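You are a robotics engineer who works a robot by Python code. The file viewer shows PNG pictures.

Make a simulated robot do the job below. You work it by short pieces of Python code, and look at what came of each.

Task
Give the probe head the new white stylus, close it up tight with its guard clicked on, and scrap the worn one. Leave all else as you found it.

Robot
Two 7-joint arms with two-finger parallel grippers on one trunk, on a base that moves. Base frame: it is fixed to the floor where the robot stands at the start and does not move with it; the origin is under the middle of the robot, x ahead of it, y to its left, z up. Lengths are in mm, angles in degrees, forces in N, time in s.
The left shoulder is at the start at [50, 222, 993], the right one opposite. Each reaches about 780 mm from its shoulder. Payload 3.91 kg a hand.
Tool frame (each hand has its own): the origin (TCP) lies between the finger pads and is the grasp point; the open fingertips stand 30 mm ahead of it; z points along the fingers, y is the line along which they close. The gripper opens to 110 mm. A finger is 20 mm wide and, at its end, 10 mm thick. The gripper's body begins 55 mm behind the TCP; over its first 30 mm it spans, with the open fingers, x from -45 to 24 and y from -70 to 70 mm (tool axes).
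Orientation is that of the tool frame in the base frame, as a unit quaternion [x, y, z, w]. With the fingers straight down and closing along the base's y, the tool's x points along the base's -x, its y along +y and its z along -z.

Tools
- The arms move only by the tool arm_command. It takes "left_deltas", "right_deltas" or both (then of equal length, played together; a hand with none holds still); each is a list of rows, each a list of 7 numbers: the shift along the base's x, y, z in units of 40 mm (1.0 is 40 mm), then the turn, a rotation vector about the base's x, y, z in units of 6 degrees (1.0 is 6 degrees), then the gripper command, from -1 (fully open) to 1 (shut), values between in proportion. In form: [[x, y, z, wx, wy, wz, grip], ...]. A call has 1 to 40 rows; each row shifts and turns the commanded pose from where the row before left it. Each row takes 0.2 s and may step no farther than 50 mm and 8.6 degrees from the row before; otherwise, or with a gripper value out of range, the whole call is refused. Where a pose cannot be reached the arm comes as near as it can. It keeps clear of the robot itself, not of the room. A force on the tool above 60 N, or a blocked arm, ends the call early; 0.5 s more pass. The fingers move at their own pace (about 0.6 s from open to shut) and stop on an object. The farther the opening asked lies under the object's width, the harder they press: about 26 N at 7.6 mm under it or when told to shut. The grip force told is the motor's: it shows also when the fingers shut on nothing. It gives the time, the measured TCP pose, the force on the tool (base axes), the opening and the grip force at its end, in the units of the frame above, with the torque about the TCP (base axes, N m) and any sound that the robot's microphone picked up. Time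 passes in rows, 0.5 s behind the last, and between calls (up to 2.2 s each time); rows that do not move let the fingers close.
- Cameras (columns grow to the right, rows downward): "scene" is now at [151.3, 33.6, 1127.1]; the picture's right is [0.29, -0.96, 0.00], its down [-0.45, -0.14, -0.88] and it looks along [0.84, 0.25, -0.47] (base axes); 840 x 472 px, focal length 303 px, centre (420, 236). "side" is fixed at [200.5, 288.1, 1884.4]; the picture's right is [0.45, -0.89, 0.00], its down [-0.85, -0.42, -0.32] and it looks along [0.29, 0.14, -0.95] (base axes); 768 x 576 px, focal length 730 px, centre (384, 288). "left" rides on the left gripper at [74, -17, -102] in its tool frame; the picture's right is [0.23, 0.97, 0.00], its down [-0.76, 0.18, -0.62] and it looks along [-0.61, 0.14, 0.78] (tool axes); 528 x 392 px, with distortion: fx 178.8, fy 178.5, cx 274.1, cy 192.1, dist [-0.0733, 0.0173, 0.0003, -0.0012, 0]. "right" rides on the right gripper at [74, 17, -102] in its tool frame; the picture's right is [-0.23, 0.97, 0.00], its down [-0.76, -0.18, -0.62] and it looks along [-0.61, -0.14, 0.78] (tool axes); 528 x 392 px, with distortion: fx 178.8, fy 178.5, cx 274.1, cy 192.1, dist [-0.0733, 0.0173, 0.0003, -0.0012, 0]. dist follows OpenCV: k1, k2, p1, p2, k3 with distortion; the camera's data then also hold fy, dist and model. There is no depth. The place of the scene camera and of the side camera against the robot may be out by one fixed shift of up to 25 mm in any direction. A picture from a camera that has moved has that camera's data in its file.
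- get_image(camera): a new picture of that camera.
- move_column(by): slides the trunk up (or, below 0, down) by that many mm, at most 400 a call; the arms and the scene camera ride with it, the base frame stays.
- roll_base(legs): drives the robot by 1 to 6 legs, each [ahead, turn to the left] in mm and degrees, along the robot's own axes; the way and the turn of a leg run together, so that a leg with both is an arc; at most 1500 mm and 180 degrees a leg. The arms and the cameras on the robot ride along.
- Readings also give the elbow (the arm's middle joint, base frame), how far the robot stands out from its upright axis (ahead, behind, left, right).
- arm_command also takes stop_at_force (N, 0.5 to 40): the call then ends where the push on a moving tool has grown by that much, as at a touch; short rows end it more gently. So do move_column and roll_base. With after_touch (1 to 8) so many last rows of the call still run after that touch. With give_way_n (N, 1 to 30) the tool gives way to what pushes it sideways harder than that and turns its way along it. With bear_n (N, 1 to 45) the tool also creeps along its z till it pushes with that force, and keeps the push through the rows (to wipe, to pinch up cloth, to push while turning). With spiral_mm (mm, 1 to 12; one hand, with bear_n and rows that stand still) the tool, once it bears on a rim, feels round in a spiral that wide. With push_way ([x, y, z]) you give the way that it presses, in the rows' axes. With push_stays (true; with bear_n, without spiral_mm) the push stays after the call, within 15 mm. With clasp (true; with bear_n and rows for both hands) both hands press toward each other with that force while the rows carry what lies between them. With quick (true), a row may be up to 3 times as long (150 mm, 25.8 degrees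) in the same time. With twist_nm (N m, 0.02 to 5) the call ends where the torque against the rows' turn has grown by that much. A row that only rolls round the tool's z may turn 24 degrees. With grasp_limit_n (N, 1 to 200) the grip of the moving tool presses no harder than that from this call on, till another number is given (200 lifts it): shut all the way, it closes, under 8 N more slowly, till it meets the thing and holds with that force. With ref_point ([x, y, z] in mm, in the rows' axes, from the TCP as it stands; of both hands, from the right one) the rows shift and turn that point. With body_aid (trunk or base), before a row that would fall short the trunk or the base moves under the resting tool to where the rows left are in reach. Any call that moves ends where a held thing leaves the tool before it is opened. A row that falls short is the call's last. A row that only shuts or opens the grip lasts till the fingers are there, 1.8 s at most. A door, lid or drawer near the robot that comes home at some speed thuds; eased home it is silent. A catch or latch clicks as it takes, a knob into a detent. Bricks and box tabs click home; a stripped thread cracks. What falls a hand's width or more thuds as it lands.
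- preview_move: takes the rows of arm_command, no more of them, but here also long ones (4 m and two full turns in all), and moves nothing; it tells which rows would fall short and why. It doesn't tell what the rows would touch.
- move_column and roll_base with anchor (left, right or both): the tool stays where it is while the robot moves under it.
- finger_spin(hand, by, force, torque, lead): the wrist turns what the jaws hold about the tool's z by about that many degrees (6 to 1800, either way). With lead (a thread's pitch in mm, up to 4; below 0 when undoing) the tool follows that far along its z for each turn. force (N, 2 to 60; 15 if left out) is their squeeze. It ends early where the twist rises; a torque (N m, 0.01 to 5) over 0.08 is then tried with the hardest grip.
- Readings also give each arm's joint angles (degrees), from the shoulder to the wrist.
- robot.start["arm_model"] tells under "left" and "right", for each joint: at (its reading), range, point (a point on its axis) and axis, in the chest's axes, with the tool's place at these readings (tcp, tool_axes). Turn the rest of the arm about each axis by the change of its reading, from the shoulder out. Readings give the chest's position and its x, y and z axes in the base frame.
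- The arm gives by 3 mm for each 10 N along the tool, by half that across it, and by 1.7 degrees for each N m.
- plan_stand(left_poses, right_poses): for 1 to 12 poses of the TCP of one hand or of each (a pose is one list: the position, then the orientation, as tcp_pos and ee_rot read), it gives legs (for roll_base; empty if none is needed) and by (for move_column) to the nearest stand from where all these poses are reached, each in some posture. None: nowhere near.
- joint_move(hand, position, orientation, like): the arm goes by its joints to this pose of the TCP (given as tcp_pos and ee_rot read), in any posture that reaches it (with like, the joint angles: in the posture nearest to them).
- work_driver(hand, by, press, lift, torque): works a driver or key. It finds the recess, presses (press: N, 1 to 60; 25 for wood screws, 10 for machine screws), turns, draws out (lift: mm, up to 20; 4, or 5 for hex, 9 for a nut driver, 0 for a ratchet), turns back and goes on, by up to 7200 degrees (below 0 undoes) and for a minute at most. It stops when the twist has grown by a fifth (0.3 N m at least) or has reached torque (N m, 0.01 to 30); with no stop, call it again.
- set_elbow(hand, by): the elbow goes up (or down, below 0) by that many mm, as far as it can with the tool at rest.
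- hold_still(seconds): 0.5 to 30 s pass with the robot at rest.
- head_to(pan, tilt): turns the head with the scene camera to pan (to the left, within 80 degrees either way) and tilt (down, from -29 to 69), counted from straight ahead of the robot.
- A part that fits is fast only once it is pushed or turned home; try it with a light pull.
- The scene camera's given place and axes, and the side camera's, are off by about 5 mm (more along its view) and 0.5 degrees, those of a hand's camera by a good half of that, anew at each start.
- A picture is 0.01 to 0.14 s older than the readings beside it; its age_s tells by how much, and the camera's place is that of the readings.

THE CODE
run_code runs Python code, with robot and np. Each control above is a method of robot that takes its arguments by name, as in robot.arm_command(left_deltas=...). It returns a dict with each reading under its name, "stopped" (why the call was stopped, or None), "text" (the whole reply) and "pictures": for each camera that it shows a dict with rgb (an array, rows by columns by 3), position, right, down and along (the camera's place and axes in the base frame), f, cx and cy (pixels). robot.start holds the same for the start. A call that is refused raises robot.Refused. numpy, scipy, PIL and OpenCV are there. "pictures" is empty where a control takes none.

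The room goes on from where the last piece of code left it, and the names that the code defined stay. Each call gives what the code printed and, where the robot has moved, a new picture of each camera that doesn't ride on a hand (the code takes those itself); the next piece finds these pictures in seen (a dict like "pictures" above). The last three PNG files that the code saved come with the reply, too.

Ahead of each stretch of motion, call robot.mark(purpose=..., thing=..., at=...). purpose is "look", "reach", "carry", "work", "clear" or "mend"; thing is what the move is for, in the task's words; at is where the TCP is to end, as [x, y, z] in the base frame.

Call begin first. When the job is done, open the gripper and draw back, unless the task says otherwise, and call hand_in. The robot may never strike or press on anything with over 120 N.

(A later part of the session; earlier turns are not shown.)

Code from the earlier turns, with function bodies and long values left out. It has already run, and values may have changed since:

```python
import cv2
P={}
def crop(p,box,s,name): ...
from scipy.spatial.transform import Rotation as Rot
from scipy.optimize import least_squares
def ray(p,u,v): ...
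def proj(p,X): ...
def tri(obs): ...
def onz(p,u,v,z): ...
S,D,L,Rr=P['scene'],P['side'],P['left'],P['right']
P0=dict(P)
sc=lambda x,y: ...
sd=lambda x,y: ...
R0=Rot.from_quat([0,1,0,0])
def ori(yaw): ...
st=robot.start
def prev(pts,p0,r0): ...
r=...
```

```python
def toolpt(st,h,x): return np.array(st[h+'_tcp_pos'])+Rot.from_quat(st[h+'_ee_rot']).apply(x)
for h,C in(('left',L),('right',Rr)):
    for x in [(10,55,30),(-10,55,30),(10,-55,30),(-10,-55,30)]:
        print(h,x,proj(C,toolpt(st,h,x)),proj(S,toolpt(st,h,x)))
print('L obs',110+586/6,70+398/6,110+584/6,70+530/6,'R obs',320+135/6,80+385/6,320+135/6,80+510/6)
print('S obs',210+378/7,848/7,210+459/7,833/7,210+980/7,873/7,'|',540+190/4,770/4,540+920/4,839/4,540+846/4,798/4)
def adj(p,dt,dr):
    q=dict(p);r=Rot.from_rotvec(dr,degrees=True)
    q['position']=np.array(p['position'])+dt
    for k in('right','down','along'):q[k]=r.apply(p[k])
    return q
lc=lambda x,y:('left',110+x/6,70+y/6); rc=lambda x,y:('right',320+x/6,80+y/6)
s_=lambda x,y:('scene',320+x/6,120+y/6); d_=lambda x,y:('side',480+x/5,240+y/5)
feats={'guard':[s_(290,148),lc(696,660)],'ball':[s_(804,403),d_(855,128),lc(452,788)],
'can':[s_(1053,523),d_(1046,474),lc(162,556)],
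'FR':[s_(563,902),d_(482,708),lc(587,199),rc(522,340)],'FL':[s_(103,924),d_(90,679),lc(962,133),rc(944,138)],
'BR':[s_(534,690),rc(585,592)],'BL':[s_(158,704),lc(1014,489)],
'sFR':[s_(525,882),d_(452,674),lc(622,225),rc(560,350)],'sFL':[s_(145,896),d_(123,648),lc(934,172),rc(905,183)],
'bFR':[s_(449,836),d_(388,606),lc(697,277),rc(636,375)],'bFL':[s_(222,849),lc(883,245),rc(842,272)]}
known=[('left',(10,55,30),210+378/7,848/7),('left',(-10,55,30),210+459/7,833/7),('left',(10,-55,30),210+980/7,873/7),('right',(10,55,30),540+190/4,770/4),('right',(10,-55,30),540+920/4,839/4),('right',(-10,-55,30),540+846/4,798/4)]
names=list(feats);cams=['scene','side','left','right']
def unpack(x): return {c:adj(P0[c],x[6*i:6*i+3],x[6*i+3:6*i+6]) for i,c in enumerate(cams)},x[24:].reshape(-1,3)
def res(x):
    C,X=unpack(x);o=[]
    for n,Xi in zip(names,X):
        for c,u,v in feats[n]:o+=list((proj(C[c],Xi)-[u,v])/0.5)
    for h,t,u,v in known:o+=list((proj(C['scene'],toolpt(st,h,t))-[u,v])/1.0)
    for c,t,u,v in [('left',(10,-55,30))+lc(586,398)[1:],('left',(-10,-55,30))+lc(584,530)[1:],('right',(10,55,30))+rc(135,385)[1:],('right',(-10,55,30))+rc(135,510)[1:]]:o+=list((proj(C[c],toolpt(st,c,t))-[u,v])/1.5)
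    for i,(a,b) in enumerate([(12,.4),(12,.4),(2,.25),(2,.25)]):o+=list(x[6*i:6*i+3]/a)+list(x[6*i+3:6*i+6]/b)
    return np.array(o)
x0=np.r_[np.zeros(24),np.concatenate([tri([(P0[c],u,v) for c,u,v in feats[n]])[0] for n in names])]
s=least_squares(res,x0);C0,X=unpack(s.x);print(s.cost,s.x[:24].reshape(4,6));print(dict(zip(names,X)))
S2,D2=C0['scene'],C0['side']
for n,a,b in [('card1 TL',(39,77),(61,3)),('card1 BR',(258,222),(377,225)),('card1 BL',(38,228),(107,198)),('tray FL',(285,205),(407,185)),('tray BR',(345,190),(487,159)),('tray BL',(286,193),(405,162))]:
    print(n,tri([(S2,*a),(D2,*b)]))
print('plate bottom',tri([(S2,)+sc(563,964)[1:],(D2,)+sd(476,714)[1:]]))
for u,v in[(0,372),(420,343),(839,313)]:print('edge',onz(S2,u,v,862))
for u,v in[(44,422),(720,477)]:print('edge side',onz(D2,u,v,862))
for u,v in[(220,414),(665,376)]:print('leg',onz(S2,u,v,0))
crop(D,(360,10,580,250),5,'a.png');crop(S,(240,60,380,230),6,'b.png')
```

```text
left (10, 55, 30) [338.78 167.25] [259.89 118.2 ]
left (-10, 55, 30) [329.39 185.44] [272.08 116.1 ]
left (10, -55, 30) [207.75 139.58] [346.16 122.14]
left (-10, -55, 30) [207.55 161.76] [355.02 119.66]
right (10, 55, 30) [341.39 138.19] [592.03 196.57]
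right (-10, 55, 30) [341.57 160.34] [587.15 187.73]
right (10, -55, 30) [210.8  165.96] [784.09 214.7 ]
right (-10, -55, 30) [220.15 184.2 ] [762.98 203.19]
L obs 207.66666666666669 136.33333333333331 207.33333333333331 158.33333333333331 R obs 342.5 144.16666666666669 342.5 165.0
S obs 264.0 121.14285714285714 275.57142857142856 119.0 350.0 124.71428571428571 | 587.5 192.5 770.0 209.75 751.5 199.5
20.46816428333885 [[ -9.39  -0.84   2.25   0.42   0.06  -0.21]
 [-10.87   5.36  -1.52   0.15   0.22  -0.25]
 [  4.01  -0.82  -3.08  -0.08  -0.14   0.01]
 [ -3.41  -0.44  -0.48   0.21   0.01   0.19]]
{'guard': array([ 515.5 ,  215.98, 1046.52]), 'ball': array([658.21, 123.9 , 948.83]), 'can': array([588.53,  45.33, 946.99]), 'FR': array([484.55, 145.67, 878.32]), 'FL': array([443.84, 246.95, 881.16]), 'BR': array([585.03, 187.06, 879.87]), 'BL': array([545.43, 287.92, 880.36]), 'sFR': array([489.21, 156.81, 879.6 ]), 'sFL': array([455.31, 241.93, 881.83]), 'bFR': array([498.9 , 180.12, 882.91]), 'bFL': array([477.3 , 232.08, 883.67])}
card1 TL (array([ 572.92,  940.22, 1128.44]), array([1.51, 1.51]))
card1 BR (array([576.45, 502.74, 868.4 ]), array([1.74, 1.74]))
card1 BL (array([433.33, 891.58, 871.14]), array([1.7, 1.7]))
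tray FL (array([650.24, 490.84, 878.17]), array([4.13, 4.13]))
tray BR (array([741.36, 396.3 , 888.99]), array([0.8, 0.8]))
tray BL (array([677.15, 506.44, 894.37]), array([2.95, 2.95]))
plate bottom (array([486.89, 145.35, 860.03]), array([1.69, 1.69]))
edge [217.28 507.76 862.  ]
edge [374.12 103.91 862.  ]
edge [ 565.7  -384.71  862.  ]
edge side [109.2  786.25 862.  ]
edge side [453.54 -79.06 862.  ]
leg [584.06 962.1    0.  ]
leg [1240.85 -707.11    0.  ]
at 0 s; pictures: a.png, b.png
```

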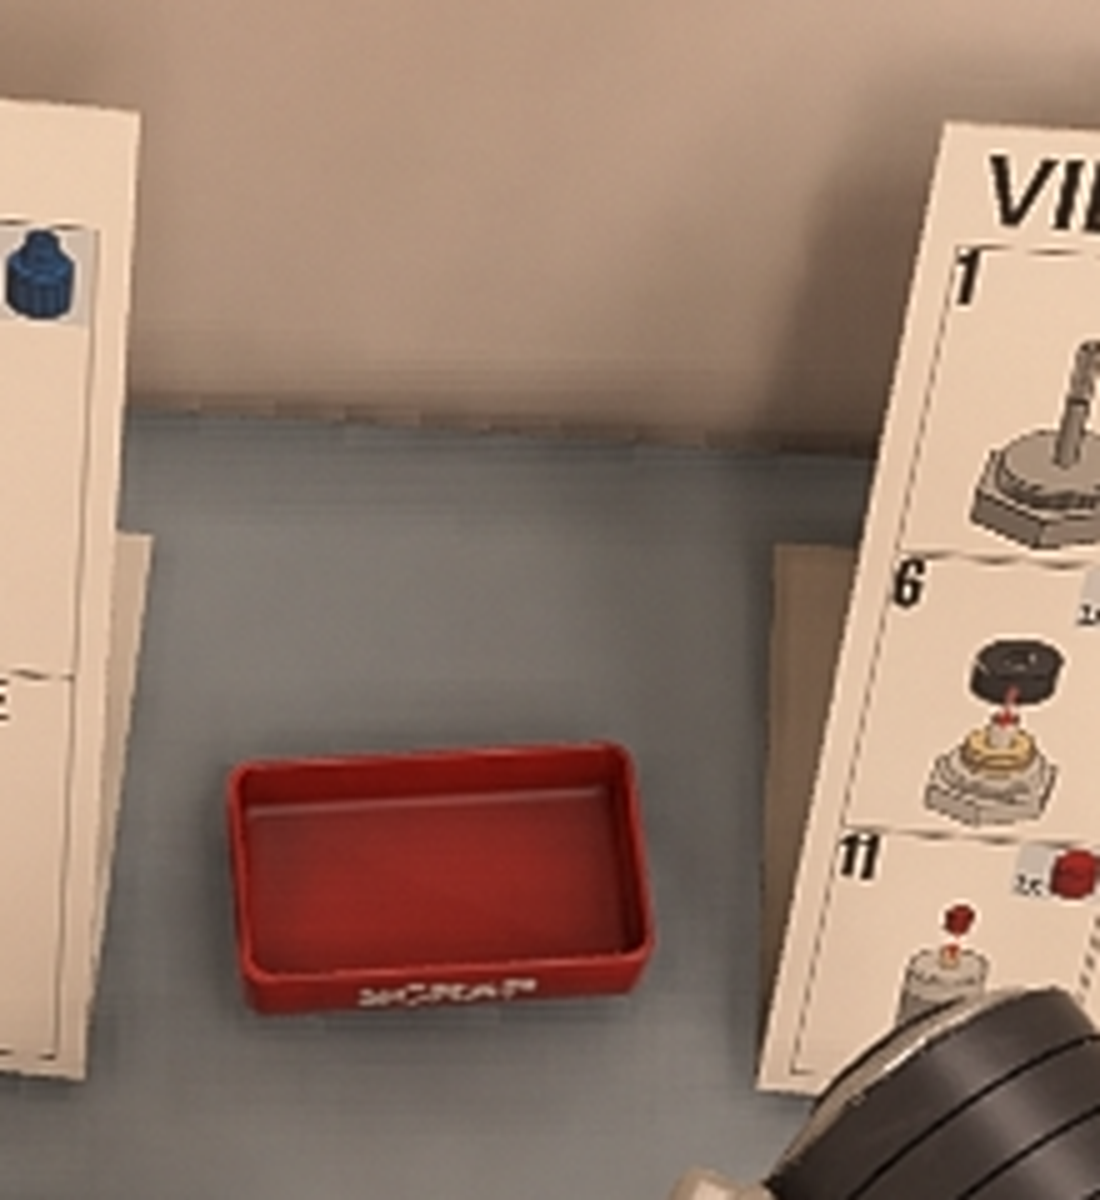

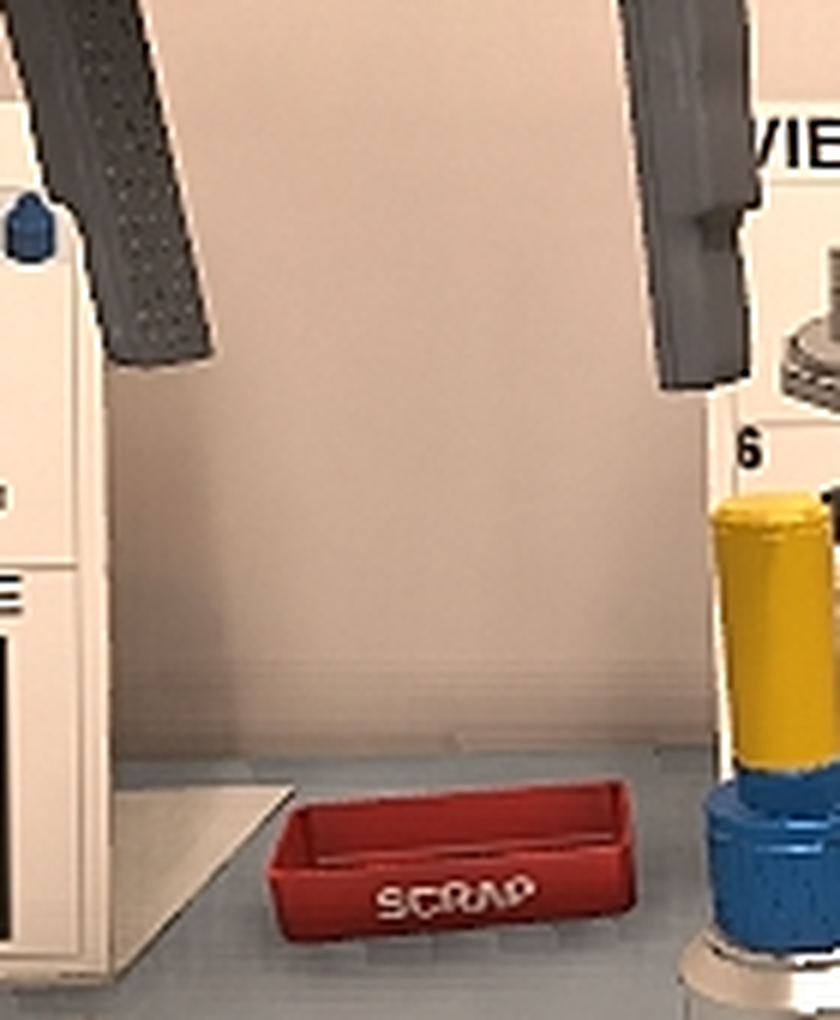

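```python
def show(r,keys=('t','stopped','left_tcp_pos','left_wrist_force','left_moment','left_width','left_grip_force','left_joint angles','left_elbow','chest position')):
    print(' | '.join(f"{k.replace('left_','')}={r.get(k)}" for k in keys), '| rot',(Rot.from_quat(r['left_ee_rot'])*R0.inv()).as_euler('zyx',degrees=True))
    ex={k:v for k,v in r.items() if k not in robot.start and 'right' not in k}
    if ex: print('   ',ex)
robot.mark(purpose='reach',thing='guard of the probe head',at=[515,216,1040])
r=robot.move_column(by=100,anchor='left');show(r)
r=robot.roll_base(legs=[[140,0]],anchor='left');print(r['text'])
last=r
```

```text
t=2.1 | stopped=None | tcp_pos=[462.4, 259.8, 1109.2] | wrist_force=[0.5, -1.0, 0.2] | moment=[0.0, 0.0, 0.01] | width=110.0 | grip_force=0.0 | joint angles=[128.9, 44.4, -108.7, 83.6, -64.0, 102.4, -142.3] | elbow=[230.5, 419.4, 1228.2] | chest position=[0.4, -0.8, 1091.5] | rot [ 0.23  0.   -0.  ]
t: 5.6
left_tcp_pos: [464.7, 259.9, 1110.1]
left_ee_rot: [-0.001, 1.0, 0.0, 0.0]
left_wrist_force: [0.0, 0.0, -0.1]
left_moment: [0.03, 0.03, 0.03]
left_width: 110.0
left_grip_force: 0.0
left_joint angles: [139.1, 62.3, -104.1, 116.0, -56.4, 106.6, -124.1]
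left_elbow: [295.7, 476.7, 1205.4]
right_tcp_pos: [536.2, -82.3, 1179.1]
right_ee_rot: [0.001, 1.0, 0.0, 0.0]
right_wrist_force: [0.2, 1.0, -1.1]
right_moment: [-0.02, 0.04, -0.03]
right_width: 110.1
right_grip_force: 0.1
right_joint angles: [120.1, 22.4, -77.5, 83.4, -62.5, 115.2, -109.6]
right_elbow: [432.4, -315.8, 1238.9]
trunk travel left (down, up): [-335.0, 148.0]
robot x, y, heading: [145.6, 3.8, 0.2]
stands out: [440.0, 293.0, 543.0, 385.0]
chest position: [142.0, -0.3, 1093.5]
chest axes: [[1.0, -0.0008, -0.0003], [0.0008, 1.0, 0.0], [0.0003, 0.0, 1.0]]
head pan, tilt: [16.8, 28.3]
at 6 s; pictures: scene, side
```

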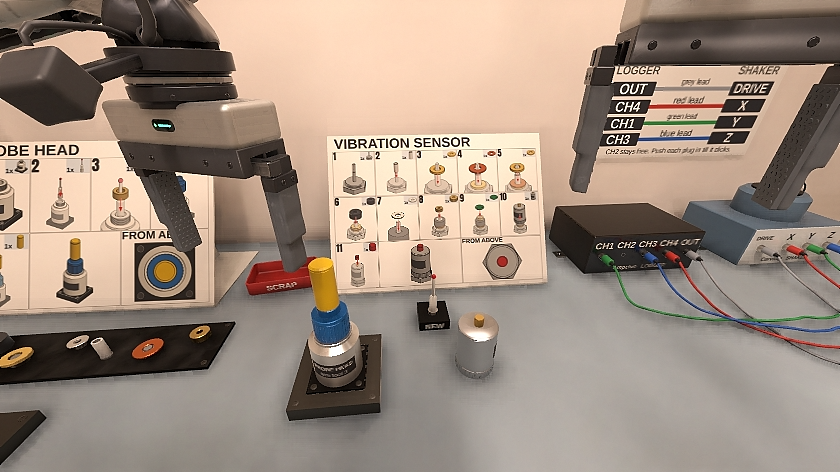

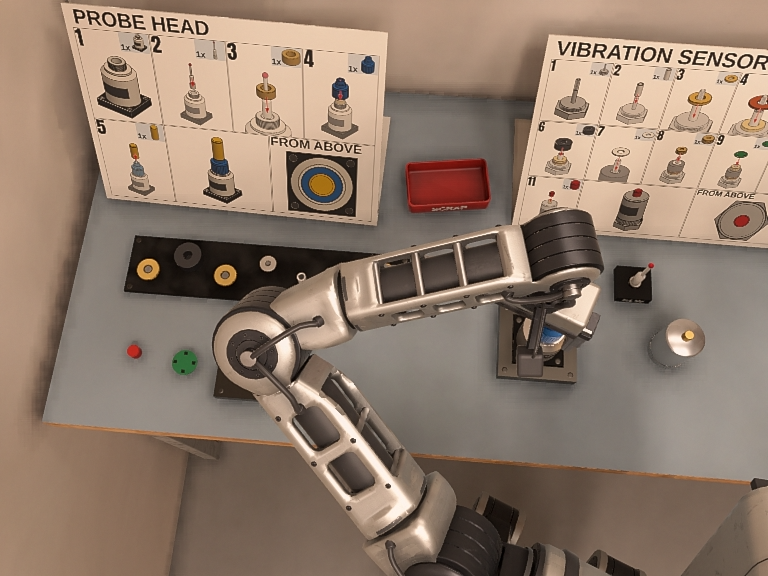

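```python
LOG=[]; PICS={}
def snap(name,cams=('left','scene','side')):
    d={c:robot.get_image(camera=c)['pictures'][c] for c in cams}
    d['r']=last; d['cmd']=(cmd_p.copy(),cmd_r); PICS[name]=d; return d
cmd_p=np.array(last['left_tcp_pos'],float); cmd_r=ori(0); cmd_w=110.
snap('stand')
G=lambda w: float(np.clip(1-w/55.,-1,1))
def plan(wps,v=30.,wv=8.,blend=0,ease=True):
    """wps: list of (pos, Rotation|None, width|None); returns rows"""
    ps=[cmd_p.copy()];rs=[cmd_r];ws=[cmd_w];ts=[0.]
    for wp in wps:
        p,r,w=wp[:3]; vv=wp[3] if len(wp)>3 else v
        p=np.array(p,float); r=rs[-1] if r is None else r; w=ws[-1] if w is None else w
        T=max(np.linalg.norm(p-ps[-1])/vv,np.degrees((r*rs[-1].inv()).magnitude())/wv,1e-3)
        ps.append(p);rs.append(r);ws.append(w);ts.append(ts[-1]+T)
    T=ts[-1]
    if ease and T>1.0:
        n=int(np.ceil(T+1)); wgt=np.ones(n); wgt[0]=wgt[-1]=.5
    else: n=int(np.ceil(T)); wgt=np.ones(n)
    tt=np.r_[0,np.cumsum(wgt)]/wgt.sum()*T; tt[-1]=T
    from scipy.spatial.transform import Slerp
    PP=np.stack([np.interp(tt,ts,np.array(ps)[:,i]) for i in range(3)],1); RR=Slerp(ts,Rot.concatenate(rs))(tt); WW=np.interp(tt,ts,ws)
    rows=[[float(a) for a in list((PP[i+1]-PP[i])/40)+list((RR[i+1]*RR[i].inv()).as_rotvec(degrees=True)/6)+[G(WW[i+1])]] for i in range(n)]
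    return rows,(ps[-1],rs[-1],ws[-1])
def go(wps,v=30.,wv=8.,still=0,ease=True,**kw):
    global cmd_p,cmd_r,cmd_w,last
    rows,end=plan(wps,v,wv,ease=ease); rows+=[[0,0,0,0,0,0,G(end[2])]]*still
    last=robot.arm_command(left_deltas=rows,**kw); cmd_p,cmd_r,cmd_w=end
    show(last); print('    rows',len(rows),'meas-cmd',np.array(last['left_tcp_pos'])-cmd_p)
    if last['stopped'] or 'bear_n' in kw:
        cmd_p=np.array(last['left_tcp_pos'],float); print('    (cmd reset to measured)')
    LOG.append((cmd_p.copy(),cmd_r,{k:v for k,v in last.items() if k!='pictures'}))
    return last
def grip(w,still=0,**kw):
    global cmd_w
    cmd_w=w; return go([(cmd_p,None,w)],still=still,**kw)
r=go([((515.5,216,1086),ori(0),56)],v=25)
print(r['pictures'].keys())
d=snap('over_guard')
crop(d['left'],(170,70,370,220),6,'a.png');crop(d['scene'],(240,180,520,430),4,'b.png')
print({k:v for k,v in d['left'].items() if k!='rgb'})
```

```text
t=6.8 | stopped=None | tcp_pos=[516.1, 214.4, 1085.8] | wrist_force=[0.1, 0.1, 0.2] | moment=[0.0, 0.02, -0.01] | width=55.8 | grip_force=0.0 | joint angles=[131.1, 51.2, -104.9, 108.7, -60.3, 99.1, -123.4] | elbow=[347.5, 441.5, 1222.3] | chest position=[141.6, -0.3, 1093.5] | rot [-0.    0.23  0.11]
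    {"left joints allow a turn about the tool's z of": [50.0, -310.0]}
    rows 4 meas-cmd [ 0.6 -1.6 -0.2]
dict_keys([])
{'position': array([ 443.6,  197. , 1188.5]), 'right': array([-0.23,  0.97,  0.  ]), 'down': array([0.76, 0.18, 0.62]), 'along': array([ 0.6 ,  0.14, -0.78]), 'f': 178.8, 'cx': 274.1, 'cy': 192.1, 'fy': 178.5, 'dist': array([-0.07,  0.02,  0.  , -0.  ,  0.  ]), 'model': 'radial', 'age_s': 0.099}
at 7 s; pictures: scene, side, a.png, b.png
```

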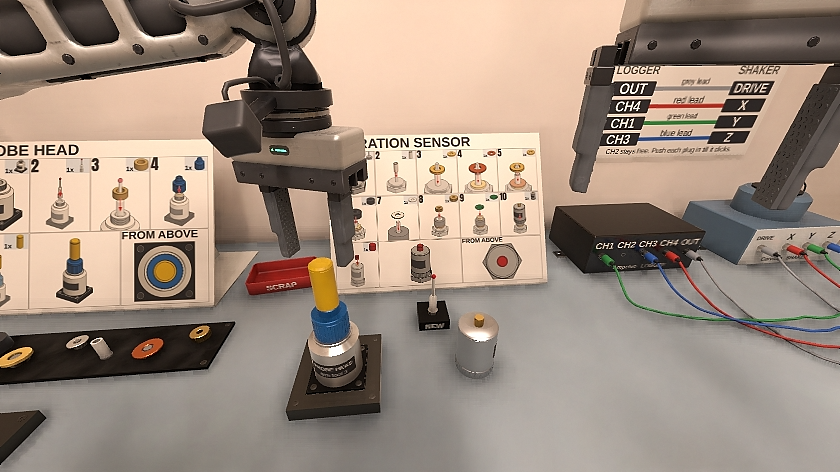

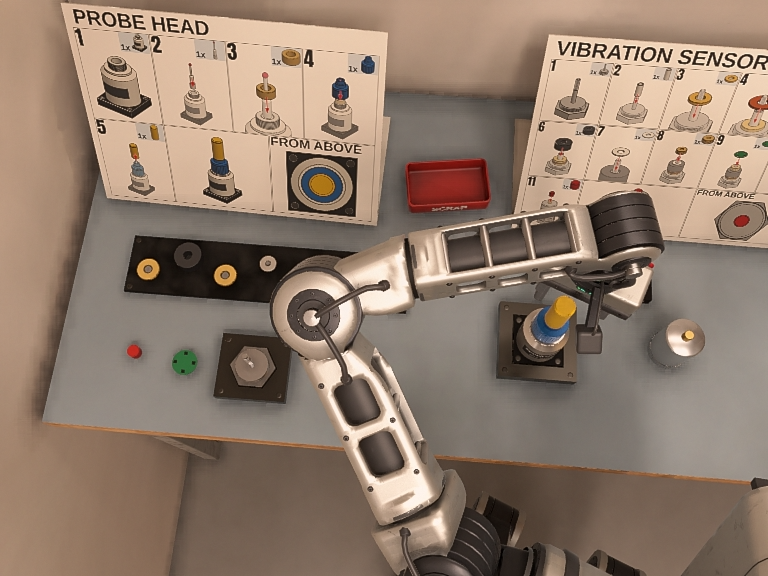

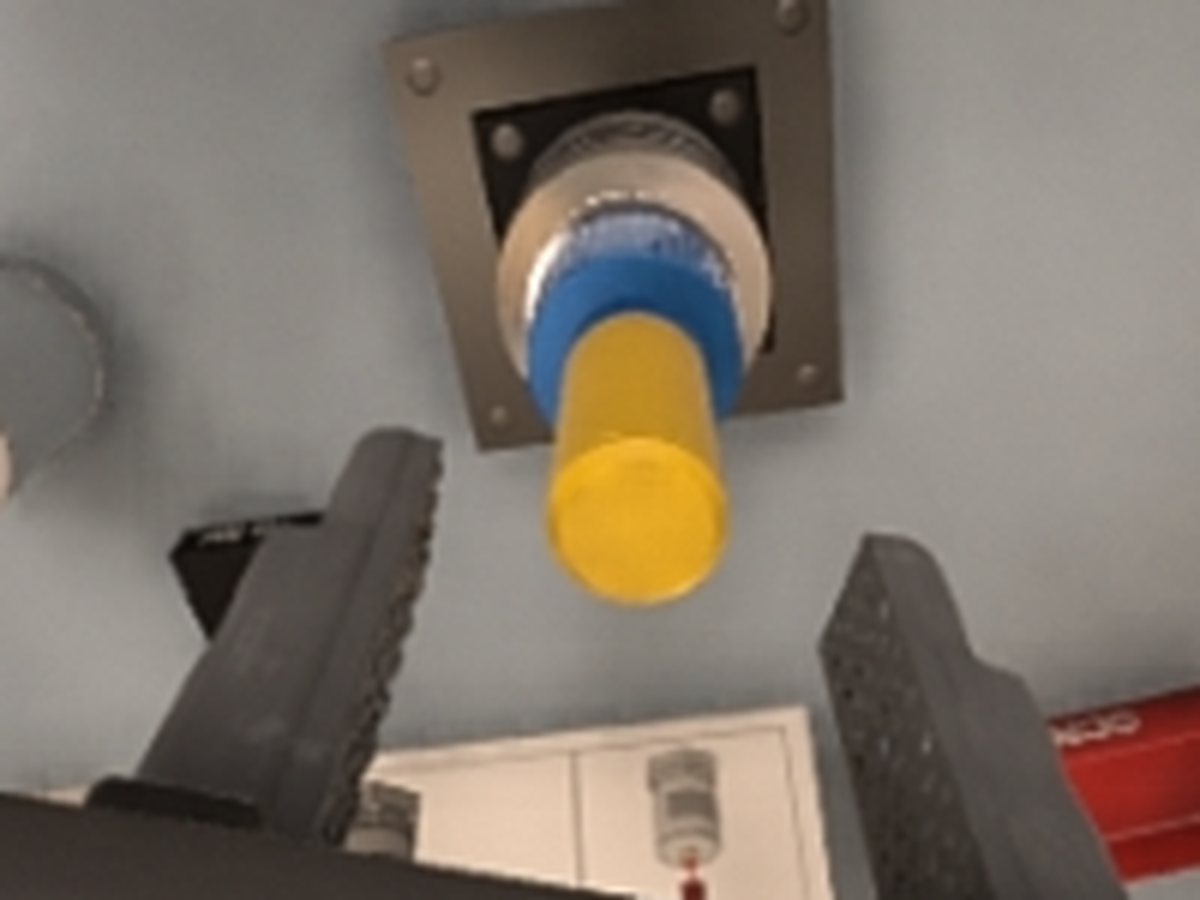

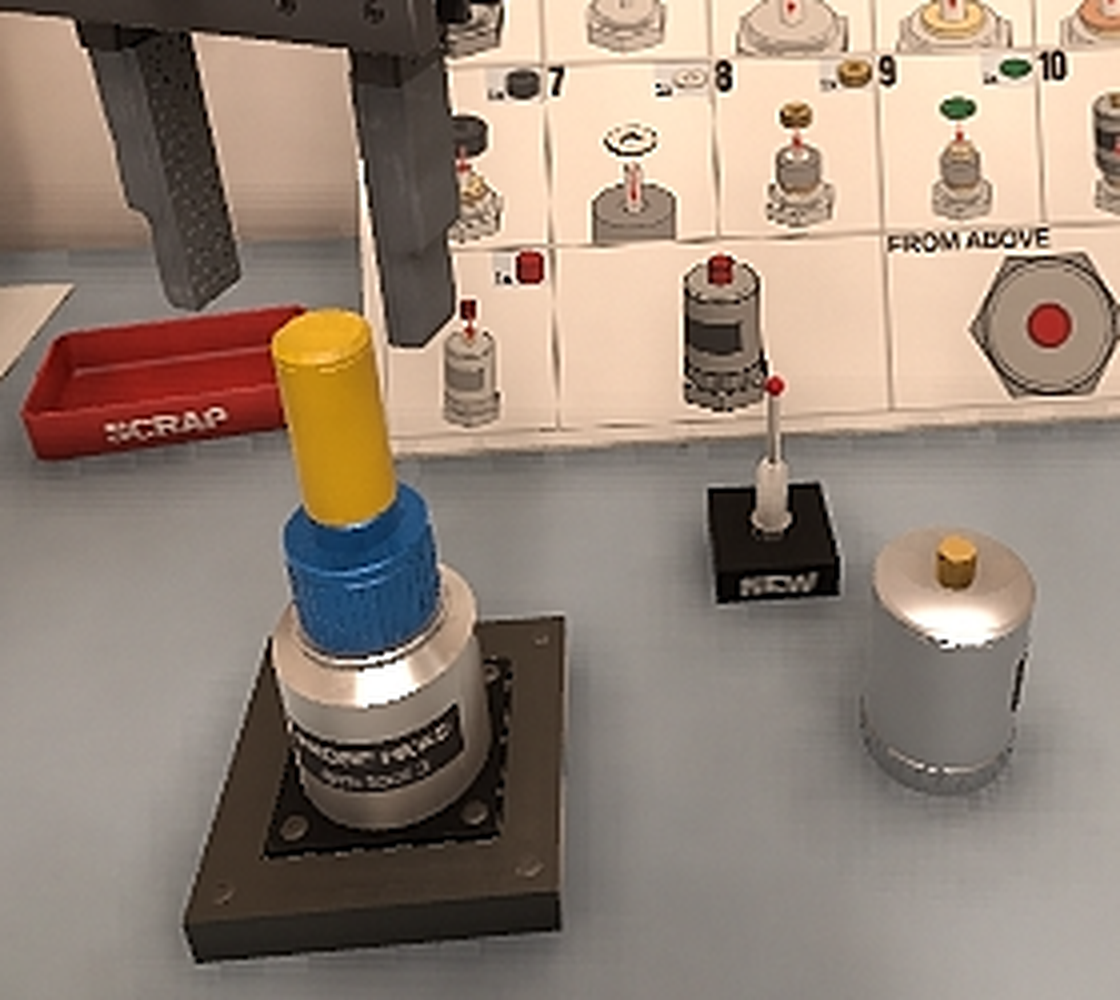

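```python
PICS['start']=dict(P0,r=st)
OBS=[]  # (view,cam,name,u,v)
for n in feats:
    for c,u,v in feats[n]: OBS.append(('start',c,n,u,v))
def add(view,cam,box,s,**pts):
    for n,(x,y) in pts.items(): OBS.append((view,cam,n,box[0]+x/s,box[1]+y/s))
# finger corners: f<hand><x sign><y sign>
add('start','scene',(210,0),7,fLpp=(378,848),fLmp=(459,833),fLpm=(980,873))
add('start','scene',(540,0),4,fRpp=(190,770),fRpm=(920,839),fRmm=(846,798))
add('start','left',(110,70),6,fLpm=(586,398),fLmm=(584,530))
add('start','right',(320,80),6,fRpp=(135,385),fRmp=(135,510))
add('over_guard','left',(170,70),6,guard=(637,521),FR=(384,45),BR=(478,451),BL=(844,401),sFR=(423,74),sFL=(790,13),sBR=(499,416),sBL=(808,374),bFR=(506,141),bFL=(725,104),fLpm=(441,440),fLpp=(866,534),fLmp=(820,648))
add('over_guard','scene',(240,180),4,guard=(321,337),ball=(774,385),can=(957,547),FR=(561,893),FL=(185,924),BR=(565,617),sFR=(529,866),sFL=(224,892),sBR=(542,638),bFR=(475,812),bFL=(292,827),fLpp=(198,310),fLmp=(241,275),fLpm=(391,342))
add('over_guard','side',(0,0),1,guard=(565.3,305.5))
def tcp_of(view,h):
    r=PICS[view]['r'];return np.array(r[h+'_tcp_pos'],float),Rot.from_quat(r[h+'_ee_rot'])
NOM={}
for h in('left','right'):
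    p,r=tcp_of('start',h);c=P0[h];NOM[h]=dict(c,position=r.inv().apply(c['position']-p),**{k:r.inv().apply(c[k]) for k in('right','down','along')})
    print(h,[NOM[h][k].round(4).tolist() for k in('position','right','down','along')])
p,r=tcp_of('over_guard','left');c=PICS['over_guard']['left'];print(r.inv().apply(c['position']-p),r.inv().apply(c['along']).round(4).tolist())
def handcam(h,p,r,m):
    c=adj(NOM[h],m[:3],m[3:]);return dict(c,position=p+r.apply(c['position']),**{k:r.apply(c[k]) for k in('right','down','along')})
def BA(extra=None,verbose=True):
    global SOL
    var={}
    for c in cams: var['m_'+c]=np.zeros(6)
    var['fing']=np.array([10.,0,30.])
    for v,c,n,u,w in OBS:
        if c in('left','right'): var[(v,c)]=np.zeros(6)
        if c=='scene': var[('start' if v=='start' else 'over_guard','scene')]=np.zeros(6)
        if n[0]=='f': var[(v,'left' if n[1]=='L' else 'right')]=np.zeros(6)
    for n in set(o[2] for o in OBS):
        if n[0]!='f': var[n]=tri([(PICS[v][c],u,w) for v,c,m,u,w in OBS if m==n])[0]
    keys=list(var);idx=np.cumsum([0]+[len(var[k]) for k in keys])
    un=lambda x:{k:x[idx[i]:idx[i+1]] for i,k in enumerate(keys)}
    def f(x):
        V=un(x);o=[];cc={}
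        for v,c,n,u,w in OBS:
            if (v,c) not in cc: cc[v,c]=camof(v,c,V)
            if n[0]=='f':
                h='left' if n[1]=='L' else 'right';p,r=poseof(v,h,V);sg={'p':1,'m':-1};a=V['fing']
                X=p+r.apply([sg[n[2]]*a[0],sg[n[3]]*(PICS[v]['r'][h+'_width']/2+a[1]),a[2]])
            else:X=V[n]
            o+=list((proj(cc[v,c],X)-[u,w])/0.4)
        for c,(a,b) in zip(cams,[(12,.4),(12,.4),(2.5,.3),(2.5,.3)]):o+=list(V['m_'+c][:3]/a)+list(V['m_'+c][3:]/b)
        for k in keys:
            if isinstance(k,tuple):o+=list(V[k][:3]/.7)+list(V[k][3:]/.1)
        o+=list((V['fing']-[10,0,30])/[1,.7,1])
        if extra:o+=list(extra(V))
        return np.array(o)
    s=least_squares(f,np.concatenate([var[k] for k in keys]),loss='soft_l1');SOL=un(s.x)
    if verbose:
        print('cost',s.cost,len(OBS))
        for k in sorted(keys,key=str):print(' ',k,SOL[k])
        e=f(s.x)[:2*len(OBS)].reshape(-1,2)*.4
        print([(o[:3],x.round(1).tolist()) for o,x in zip(OBS,e) if np.linalg.norm(x)>1])
def poseof(v,h='left',V=None):
    V=V or SOL;p,r=tcp_of(v,h);e=V.get((v,h),np.zeros(6));return p+e[:3],Rot.from_rotvec(e[3:],degrees=True)*r
def camof(v,c,V=None):
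    V=V or SOL;m=V['m_'+c]
    if c=='side':q=adj(P0['side'],m[:3],m[3:])
    elif c=='scene':
        vv='start' if v=='start' else 'over_guard';m=m+V[(vv,'scene')];q=adj(PICS[vv]['scene'],m[:3],m[3:])
    else:q=handcam(c,*poseof(v,c,V),m)
    q['rgb']=PICS[v][c]['rgb'];return q
def ex1(V):
    c=(V['FR']+V['FL']+V['BR']+V['BL'])/4
    return [(V[k][2]-c[2])/.2 for k in('FR','FL','BR','BL')]+list((V['guard'][:2]-c[:2])/.3)
BA(ex1)
def circ(c,r,n=60):
    a=np.linspace(0,2*np.pi,n);return np.array(c)+np.stack([r*np.cos(a),r*np.sin(a),0*a],1)
from PIL import ImageDraw
def overlay(cam,box,s,curves,name=None):
    im=crop(cam,box,s,'tmp.bmp');dr=ImageDraw.Draw(im)
    for cv in curves:
        uv=(np.atleast_2d(proj(cam,cv))-box[:2])*s
        for u,v in uv: dr.ellipse((u-1,v-1,u+1,v+1),fill=(0,255,0))
    if name: im.save(name)
    return im
ax=SOL['guard'][:2]
cv=[circ([*ax,z],r) for z,r in[(SOL['guard'][2],13),(984,13),(972,21),(944,21),(934,29),(884,29)]]
overlay(camof('start','scene'),(320,130,430,290),7,cv,'a.png');overlay(camof('over_guard','scene'),(280,245,390,400),7,cv,'b.png');overlay(camof('over_guard','side'),(490,280,600,390),8,cv,'c.png')
```

```text
left [[73.2682, -16.9071, -102.4], [0.2256, 0.9742, -0.0005], [-0.7628, 0.1764, -0.6222], [-0.606, 0.1407, 0.7829]]
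right [[73.0, 15.7, -103.5], [-0.2274, 0.9738, -0.0002], [-0.7618, -0.178, -0.6229], [-0.6067, -0.1415, 0.7822]]
[  72.91  -17.19 -102.44] [-0.6071, 0.1426, 0.7818]
cost 34.31912060939737 73
  ('over_guard', 'left') [-0.94  1.09  0.04  0.02  0.05  0.02]
  ('over_guard', 'scene') [ 0.03 -0.05 -0.36  0.01  0.04 -0.03]
  ('start', 'left') [ 0.38 -0.17 -1.14 -0.07 -0.06 -0.02]
  ('start', 'right') [ 0.31 -0.59  0.91  0.07 -0.02 -0.01]
  ('start', 'scene') [-0.06  0.05  0.38 -0.   -0.04  0.01]
  BL [546.39 285.99 880.22]
  BR [585.97 184.43 880.23]
  FL [445.06 245.68 880.3 ]
  FR [484.92 144.25 880.09]
  bFL [478.39 230.55 884.21]
  bFR [499.5  178.57 883.7 ]
  ball [659.19 122.18 949.36]
  can [589.42  43.7  948.06]
  fing [ 9.55  0.7  29.39]
  guard [ 515.6   215.08 1046.81]
  m_left [-4.28 -0.78  2.96  0.3  -0.19  0.05]
  m_right [ 3.86  0.52  1.83 -0.03 -0.12 -0.06]
  m_scene [-9.98  1.62  2.59  0.05 -0.01 -0.61]
  m_side [-14.39   6.15  -1.13   0.03   0.    -0.25]
  sBL [ 324.76   99.78 1580.06]
  sBR [573.71 188.29 880.7 ]
  sFL [456.08 240.25 881.88]
  sFR [489.59 155.45 880.6 ]
[(('start', 'right', 'FR'), [1.0, 0.9])]
at 7 s; pictures: a.png, b.png, c.png
```

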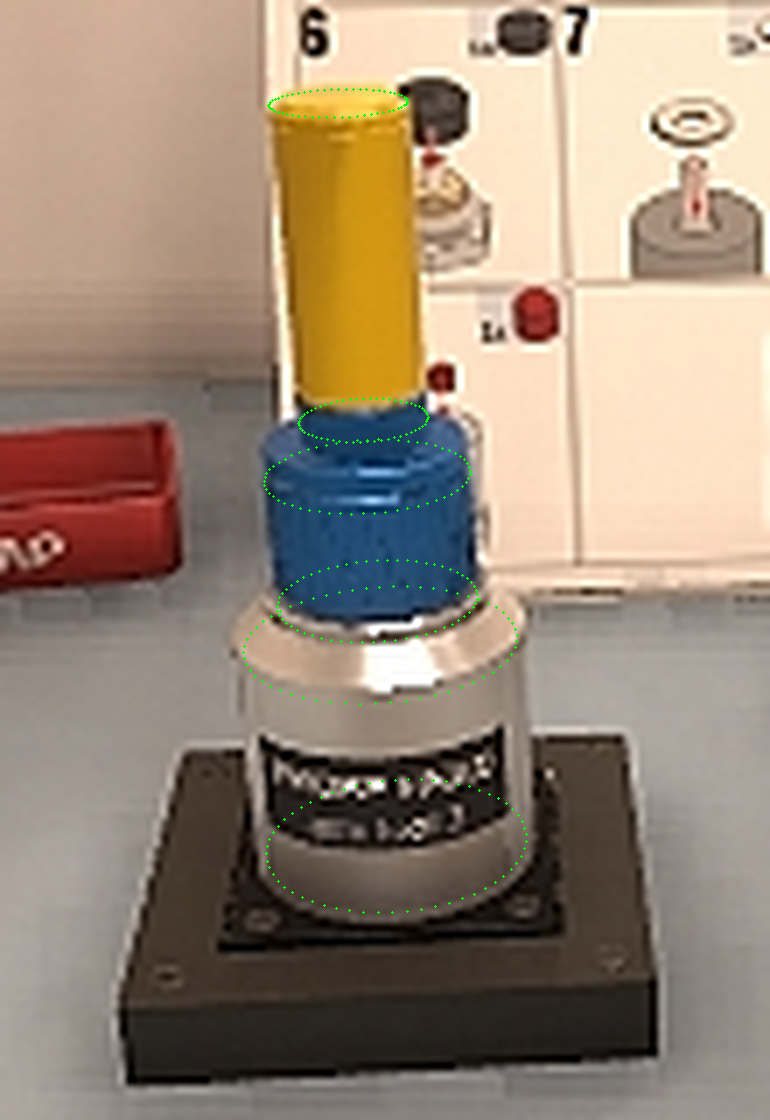

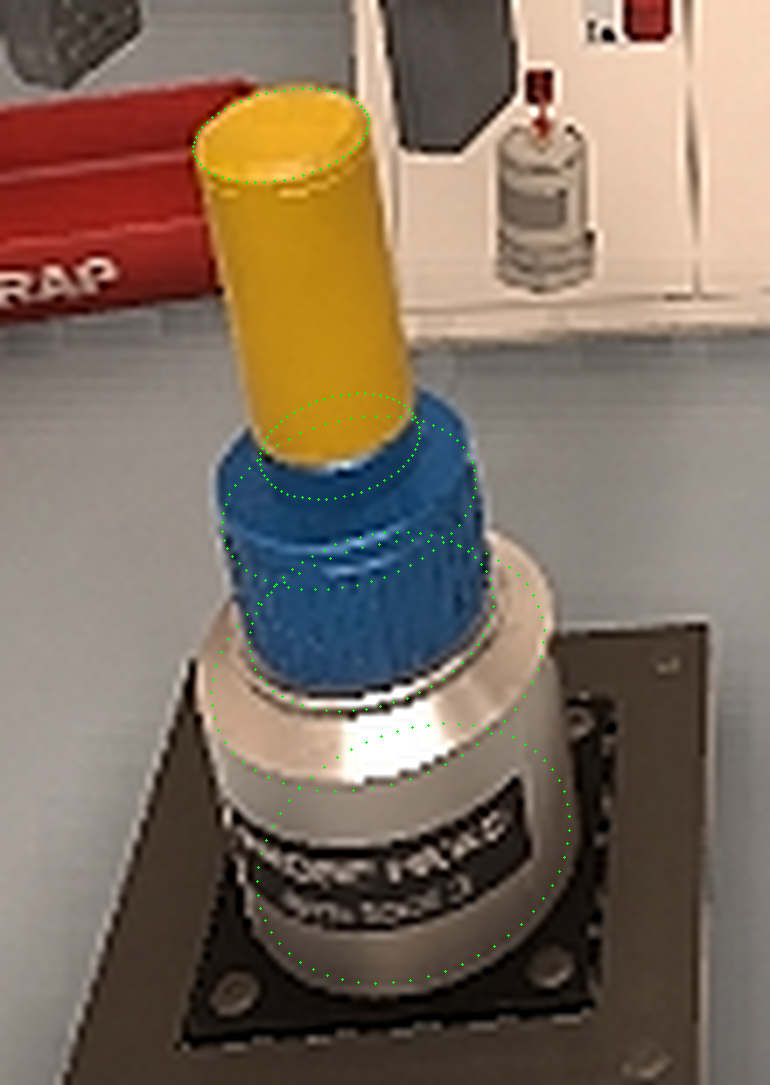

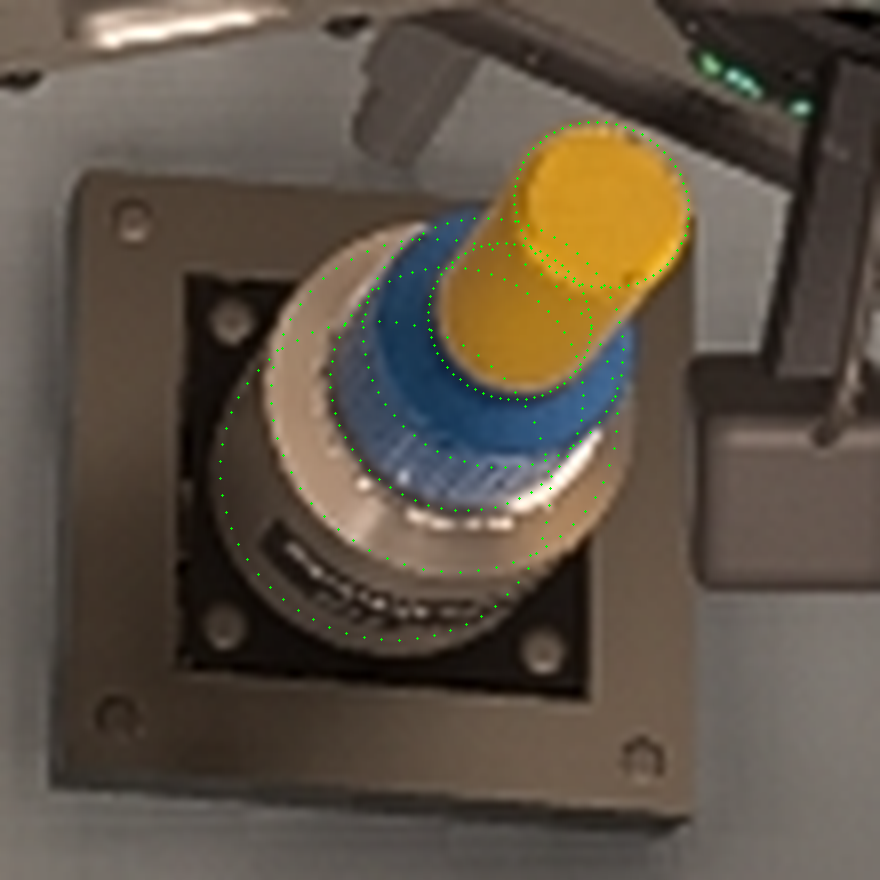

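```python
OBS[:]=[o for o in OBS if o[2]!='sBL']
robot.mark(purpose='reach',thing='guard',at=[515.8,215.6,1034])
go([((515.8,215.6,1034),None,38)],v=22,still=2)
snap('guard_open')
r=grip(0,still=4);print(r['text'])
d=snap('guard_held')
crop(PICS['guard_open']['left'],(170,90,370,240),5,'a.png');crop(d['left'],(170,90,370,240),5,'b.png')
```

```text
t=8.0 | stopped=None | tcp_pos=[514.3, 215.2, 1033.0] | wrist_force=[0.5, -0.4, 0.5] | moment=[0.0, 0.01, 0.01] | width=38.1 | grip_force=0.1 | joint angles=[127.6, 53.5, -108.8, 114.6, -65.2, 92.4, -121.9] | elbow=[348.3, 448.6, 1205.7] | chest position=[141.7, -0.3, 1093.4] | rot [-0.11  0.23  0.11]
    {'left_mean force': [-0.36, 0.3, -0.26], "left joints allow a turn about the tool's z of": [50.0, -300.0]}
    rows 6 meas-cmd [-1.5 -0.4 -1. ]
t=9.4 | stopped=None | tcp_pos=[514.4, 214.9, 1033.3] | wrist_force=[0.6, -0.8, 0.3] | moment=[0.0, -0.02, -0.04] | width=25.4 | grip_force=25.9 | joint angles=[127.6, 53.4, -108.8, 114.6, -65.2, 92.4, -121.9] | elbow=[348.3, 448.6, 1205.7] | chest position=[141.7, -0.4, 1093.4] | rot [-0.11  0.23  0.11]
    {'left_mean force': [-0.06, -0.83, -0.02], "left joints allow a turn about the tool's z of": [50.0, -300.0]}
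    rows 5 meas-cmd [-1.4 -0.7 -0.7]
t: 9.4
left_tcp_pos: [514.4, 214.9, 1033.3]
left_ee_rot: [0.001, 1.0, 0.001, -0.002]
left_wrist_force: [0.6, -0.8, 0.3]
left_mean force: [-0.06, -0.83, -0.02]
left_moment: [0.0, -0.02, -0.04]
left_width: 25.4
left_grip_force: 25.9
left_joint angles: [127.6, 53.4, -108.8, 114.6, -65.2, 92.4, -121.9]
left_elbow: [348.3, 448.6, 1205.7]
right_tcp_pos: [535.9, -82.4, 1179.2]
right_ee_rot: [0.001, 1.0, 0.0, 0.0]
right_wrist_force: [-0.2, -0.7, -0.3]
right_mean force: [-0.12, 0.19, 0.08]
right_moment: [-0.02, 0.02, -0.03]
right_width: 110.1
right_grip_force: 0.0
right_joint angles: [120.1, 22.4, -77.5, 83.4, -62.5, 115.2, -109.6]
right_elbow: [432.4, -315.8, 1238.9]
left joints allow a turn about the tool's z of: [50.0, -300.0]
trunk travel left (down, up): [-335.0, 148.0]
robot x, y, heading: [145.6, 3.8, 0.2]
stands out: [440.0, 293.0, 517.0, 385.0]
chest position: [141.7, -0.4, 1093.4]
chest axes: [[1.0, -0.0008, 0.0], [0.0008, 1.0, 0.0001], [0.0, -0.0001, 1.0]]
head pan, tilt: [16.8, 28.3]
at 9 s; pictures: scene, side, a.png, b.png
```

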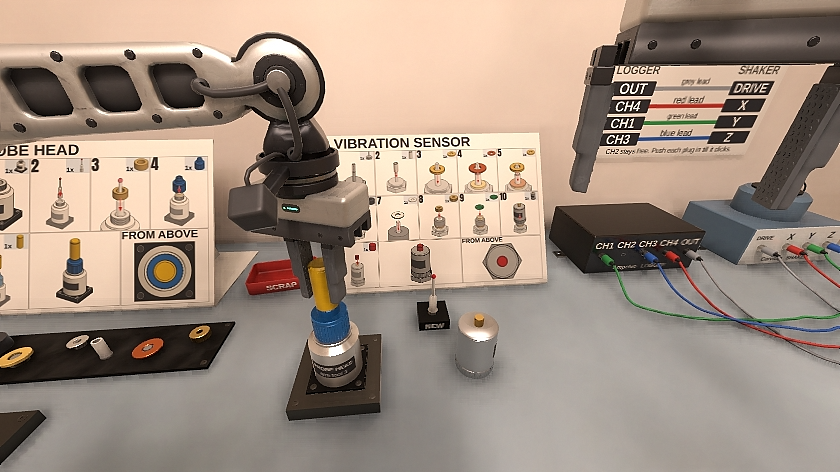

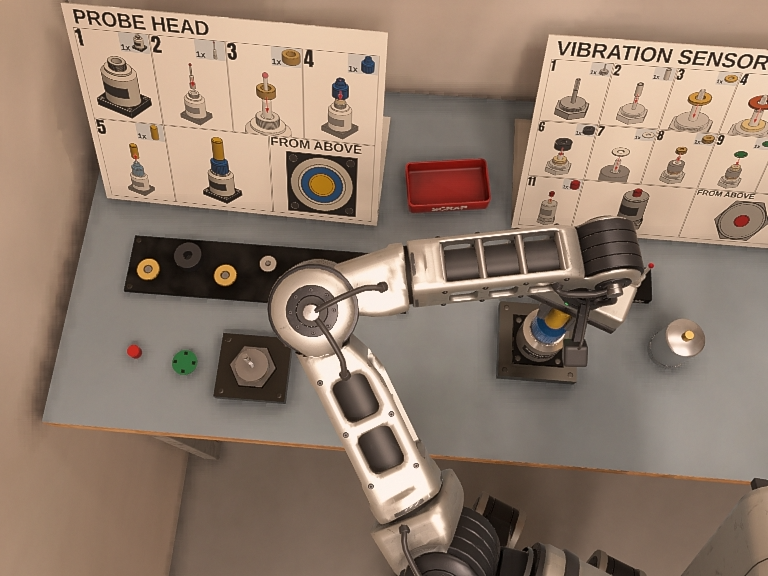

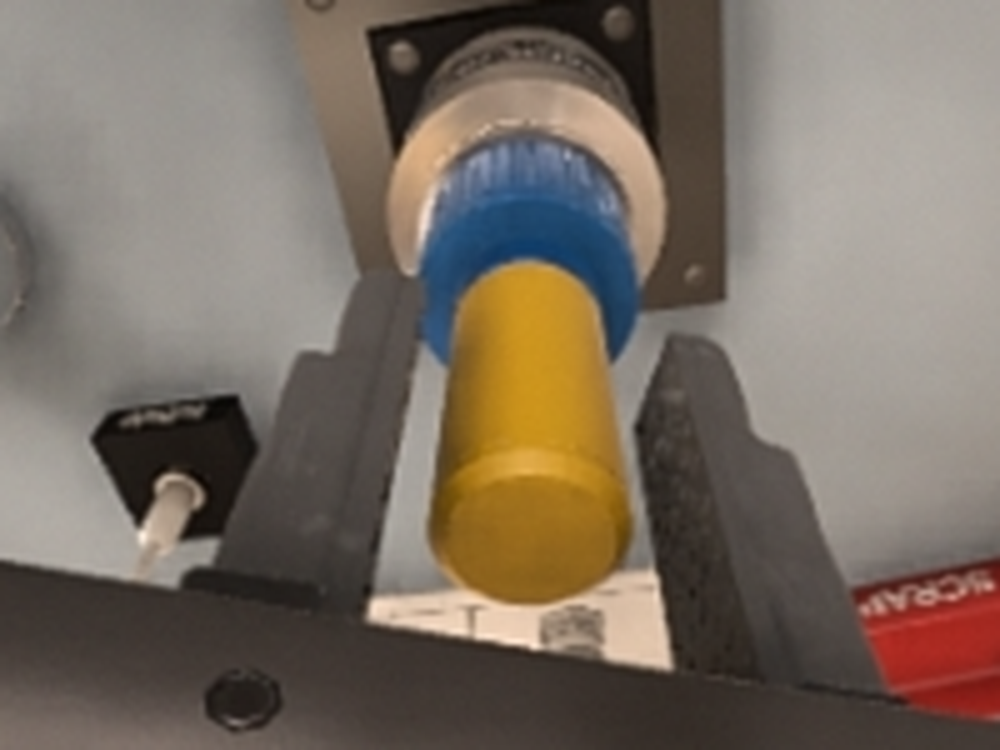

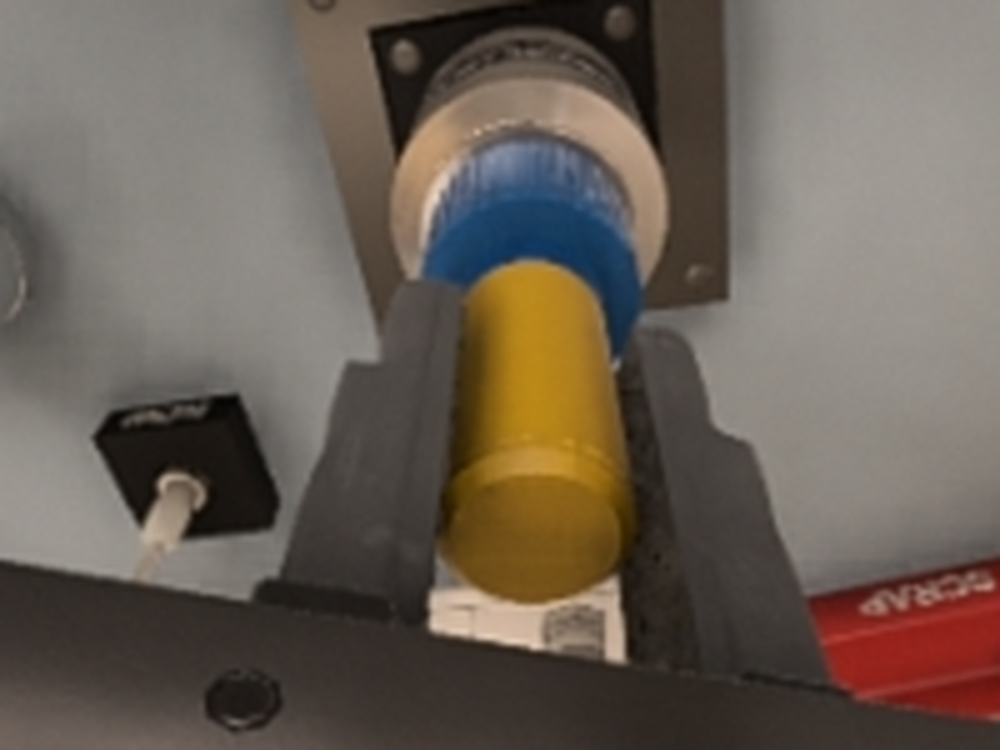

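```python
robot.mark(purpose='work',thing='guard',at=[515.8,215.4,1100])
r=go([((515.8,215.4,1050),None,None)],v=4)
if not r['stopped'] and abs(r['left_wrist_force'][2])<4:
    r=go([((515.8,215.4,1100),None,None)],v=20)
d=snap('guard_up')
crop(d['left'],(170,60,370,240),5,'a.png');crop(d['scene'],(260,190,400,400),5,'b.png')
```

```text
t=10.9 | stopped=None | tcp_pos=[513.9, 216.6, 1051.2] | wrist_force=[-0.5, -0.5, 0.1] | moment=[0.0, -0.02, -0.01] | width=25.4 | grip_force=25.8 | joint angles=[128.8, 53.0, -107.5, 113.2, -63.5, 94.5, -122.3] | elbow=[348.6, 447.8, 1212.0] | chest position=[141.7, -0.3, 1093.4] | rot [-0.11  0.23  0.11]
    {"left joints allow a turn about the tool's z of": [50.0, -310.0], 'heard': 'pop'}
    rows 6 meas-cmd [-1.9  1.2  1.2]
t=12.1 | stopped=None | tcp_pos=[514.2, 215.8, 1100.8] | wrist_force=[-1.2, 0.3, 0.8] | moment=[0.02, 0.01, 0.0] | width=25.4 | grip_force=26.1 | joint angles=[133.4, 50.4, -105.1, 107.2, -58.3, 100.4, -123.8] | elbow=[343.4, 439.6, 1230.3] | chest position=[141.8, -0.3, 1093.9] | rot [-0.11  0.23  0.11]
    {"left joints allow a turn about the tool's z of": [50.0, -310.0]}
    rows 4 meas-cmd [-1.6  0.4  0.8]
at 12 s; pictures: scene, side, a.png, b.png
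```

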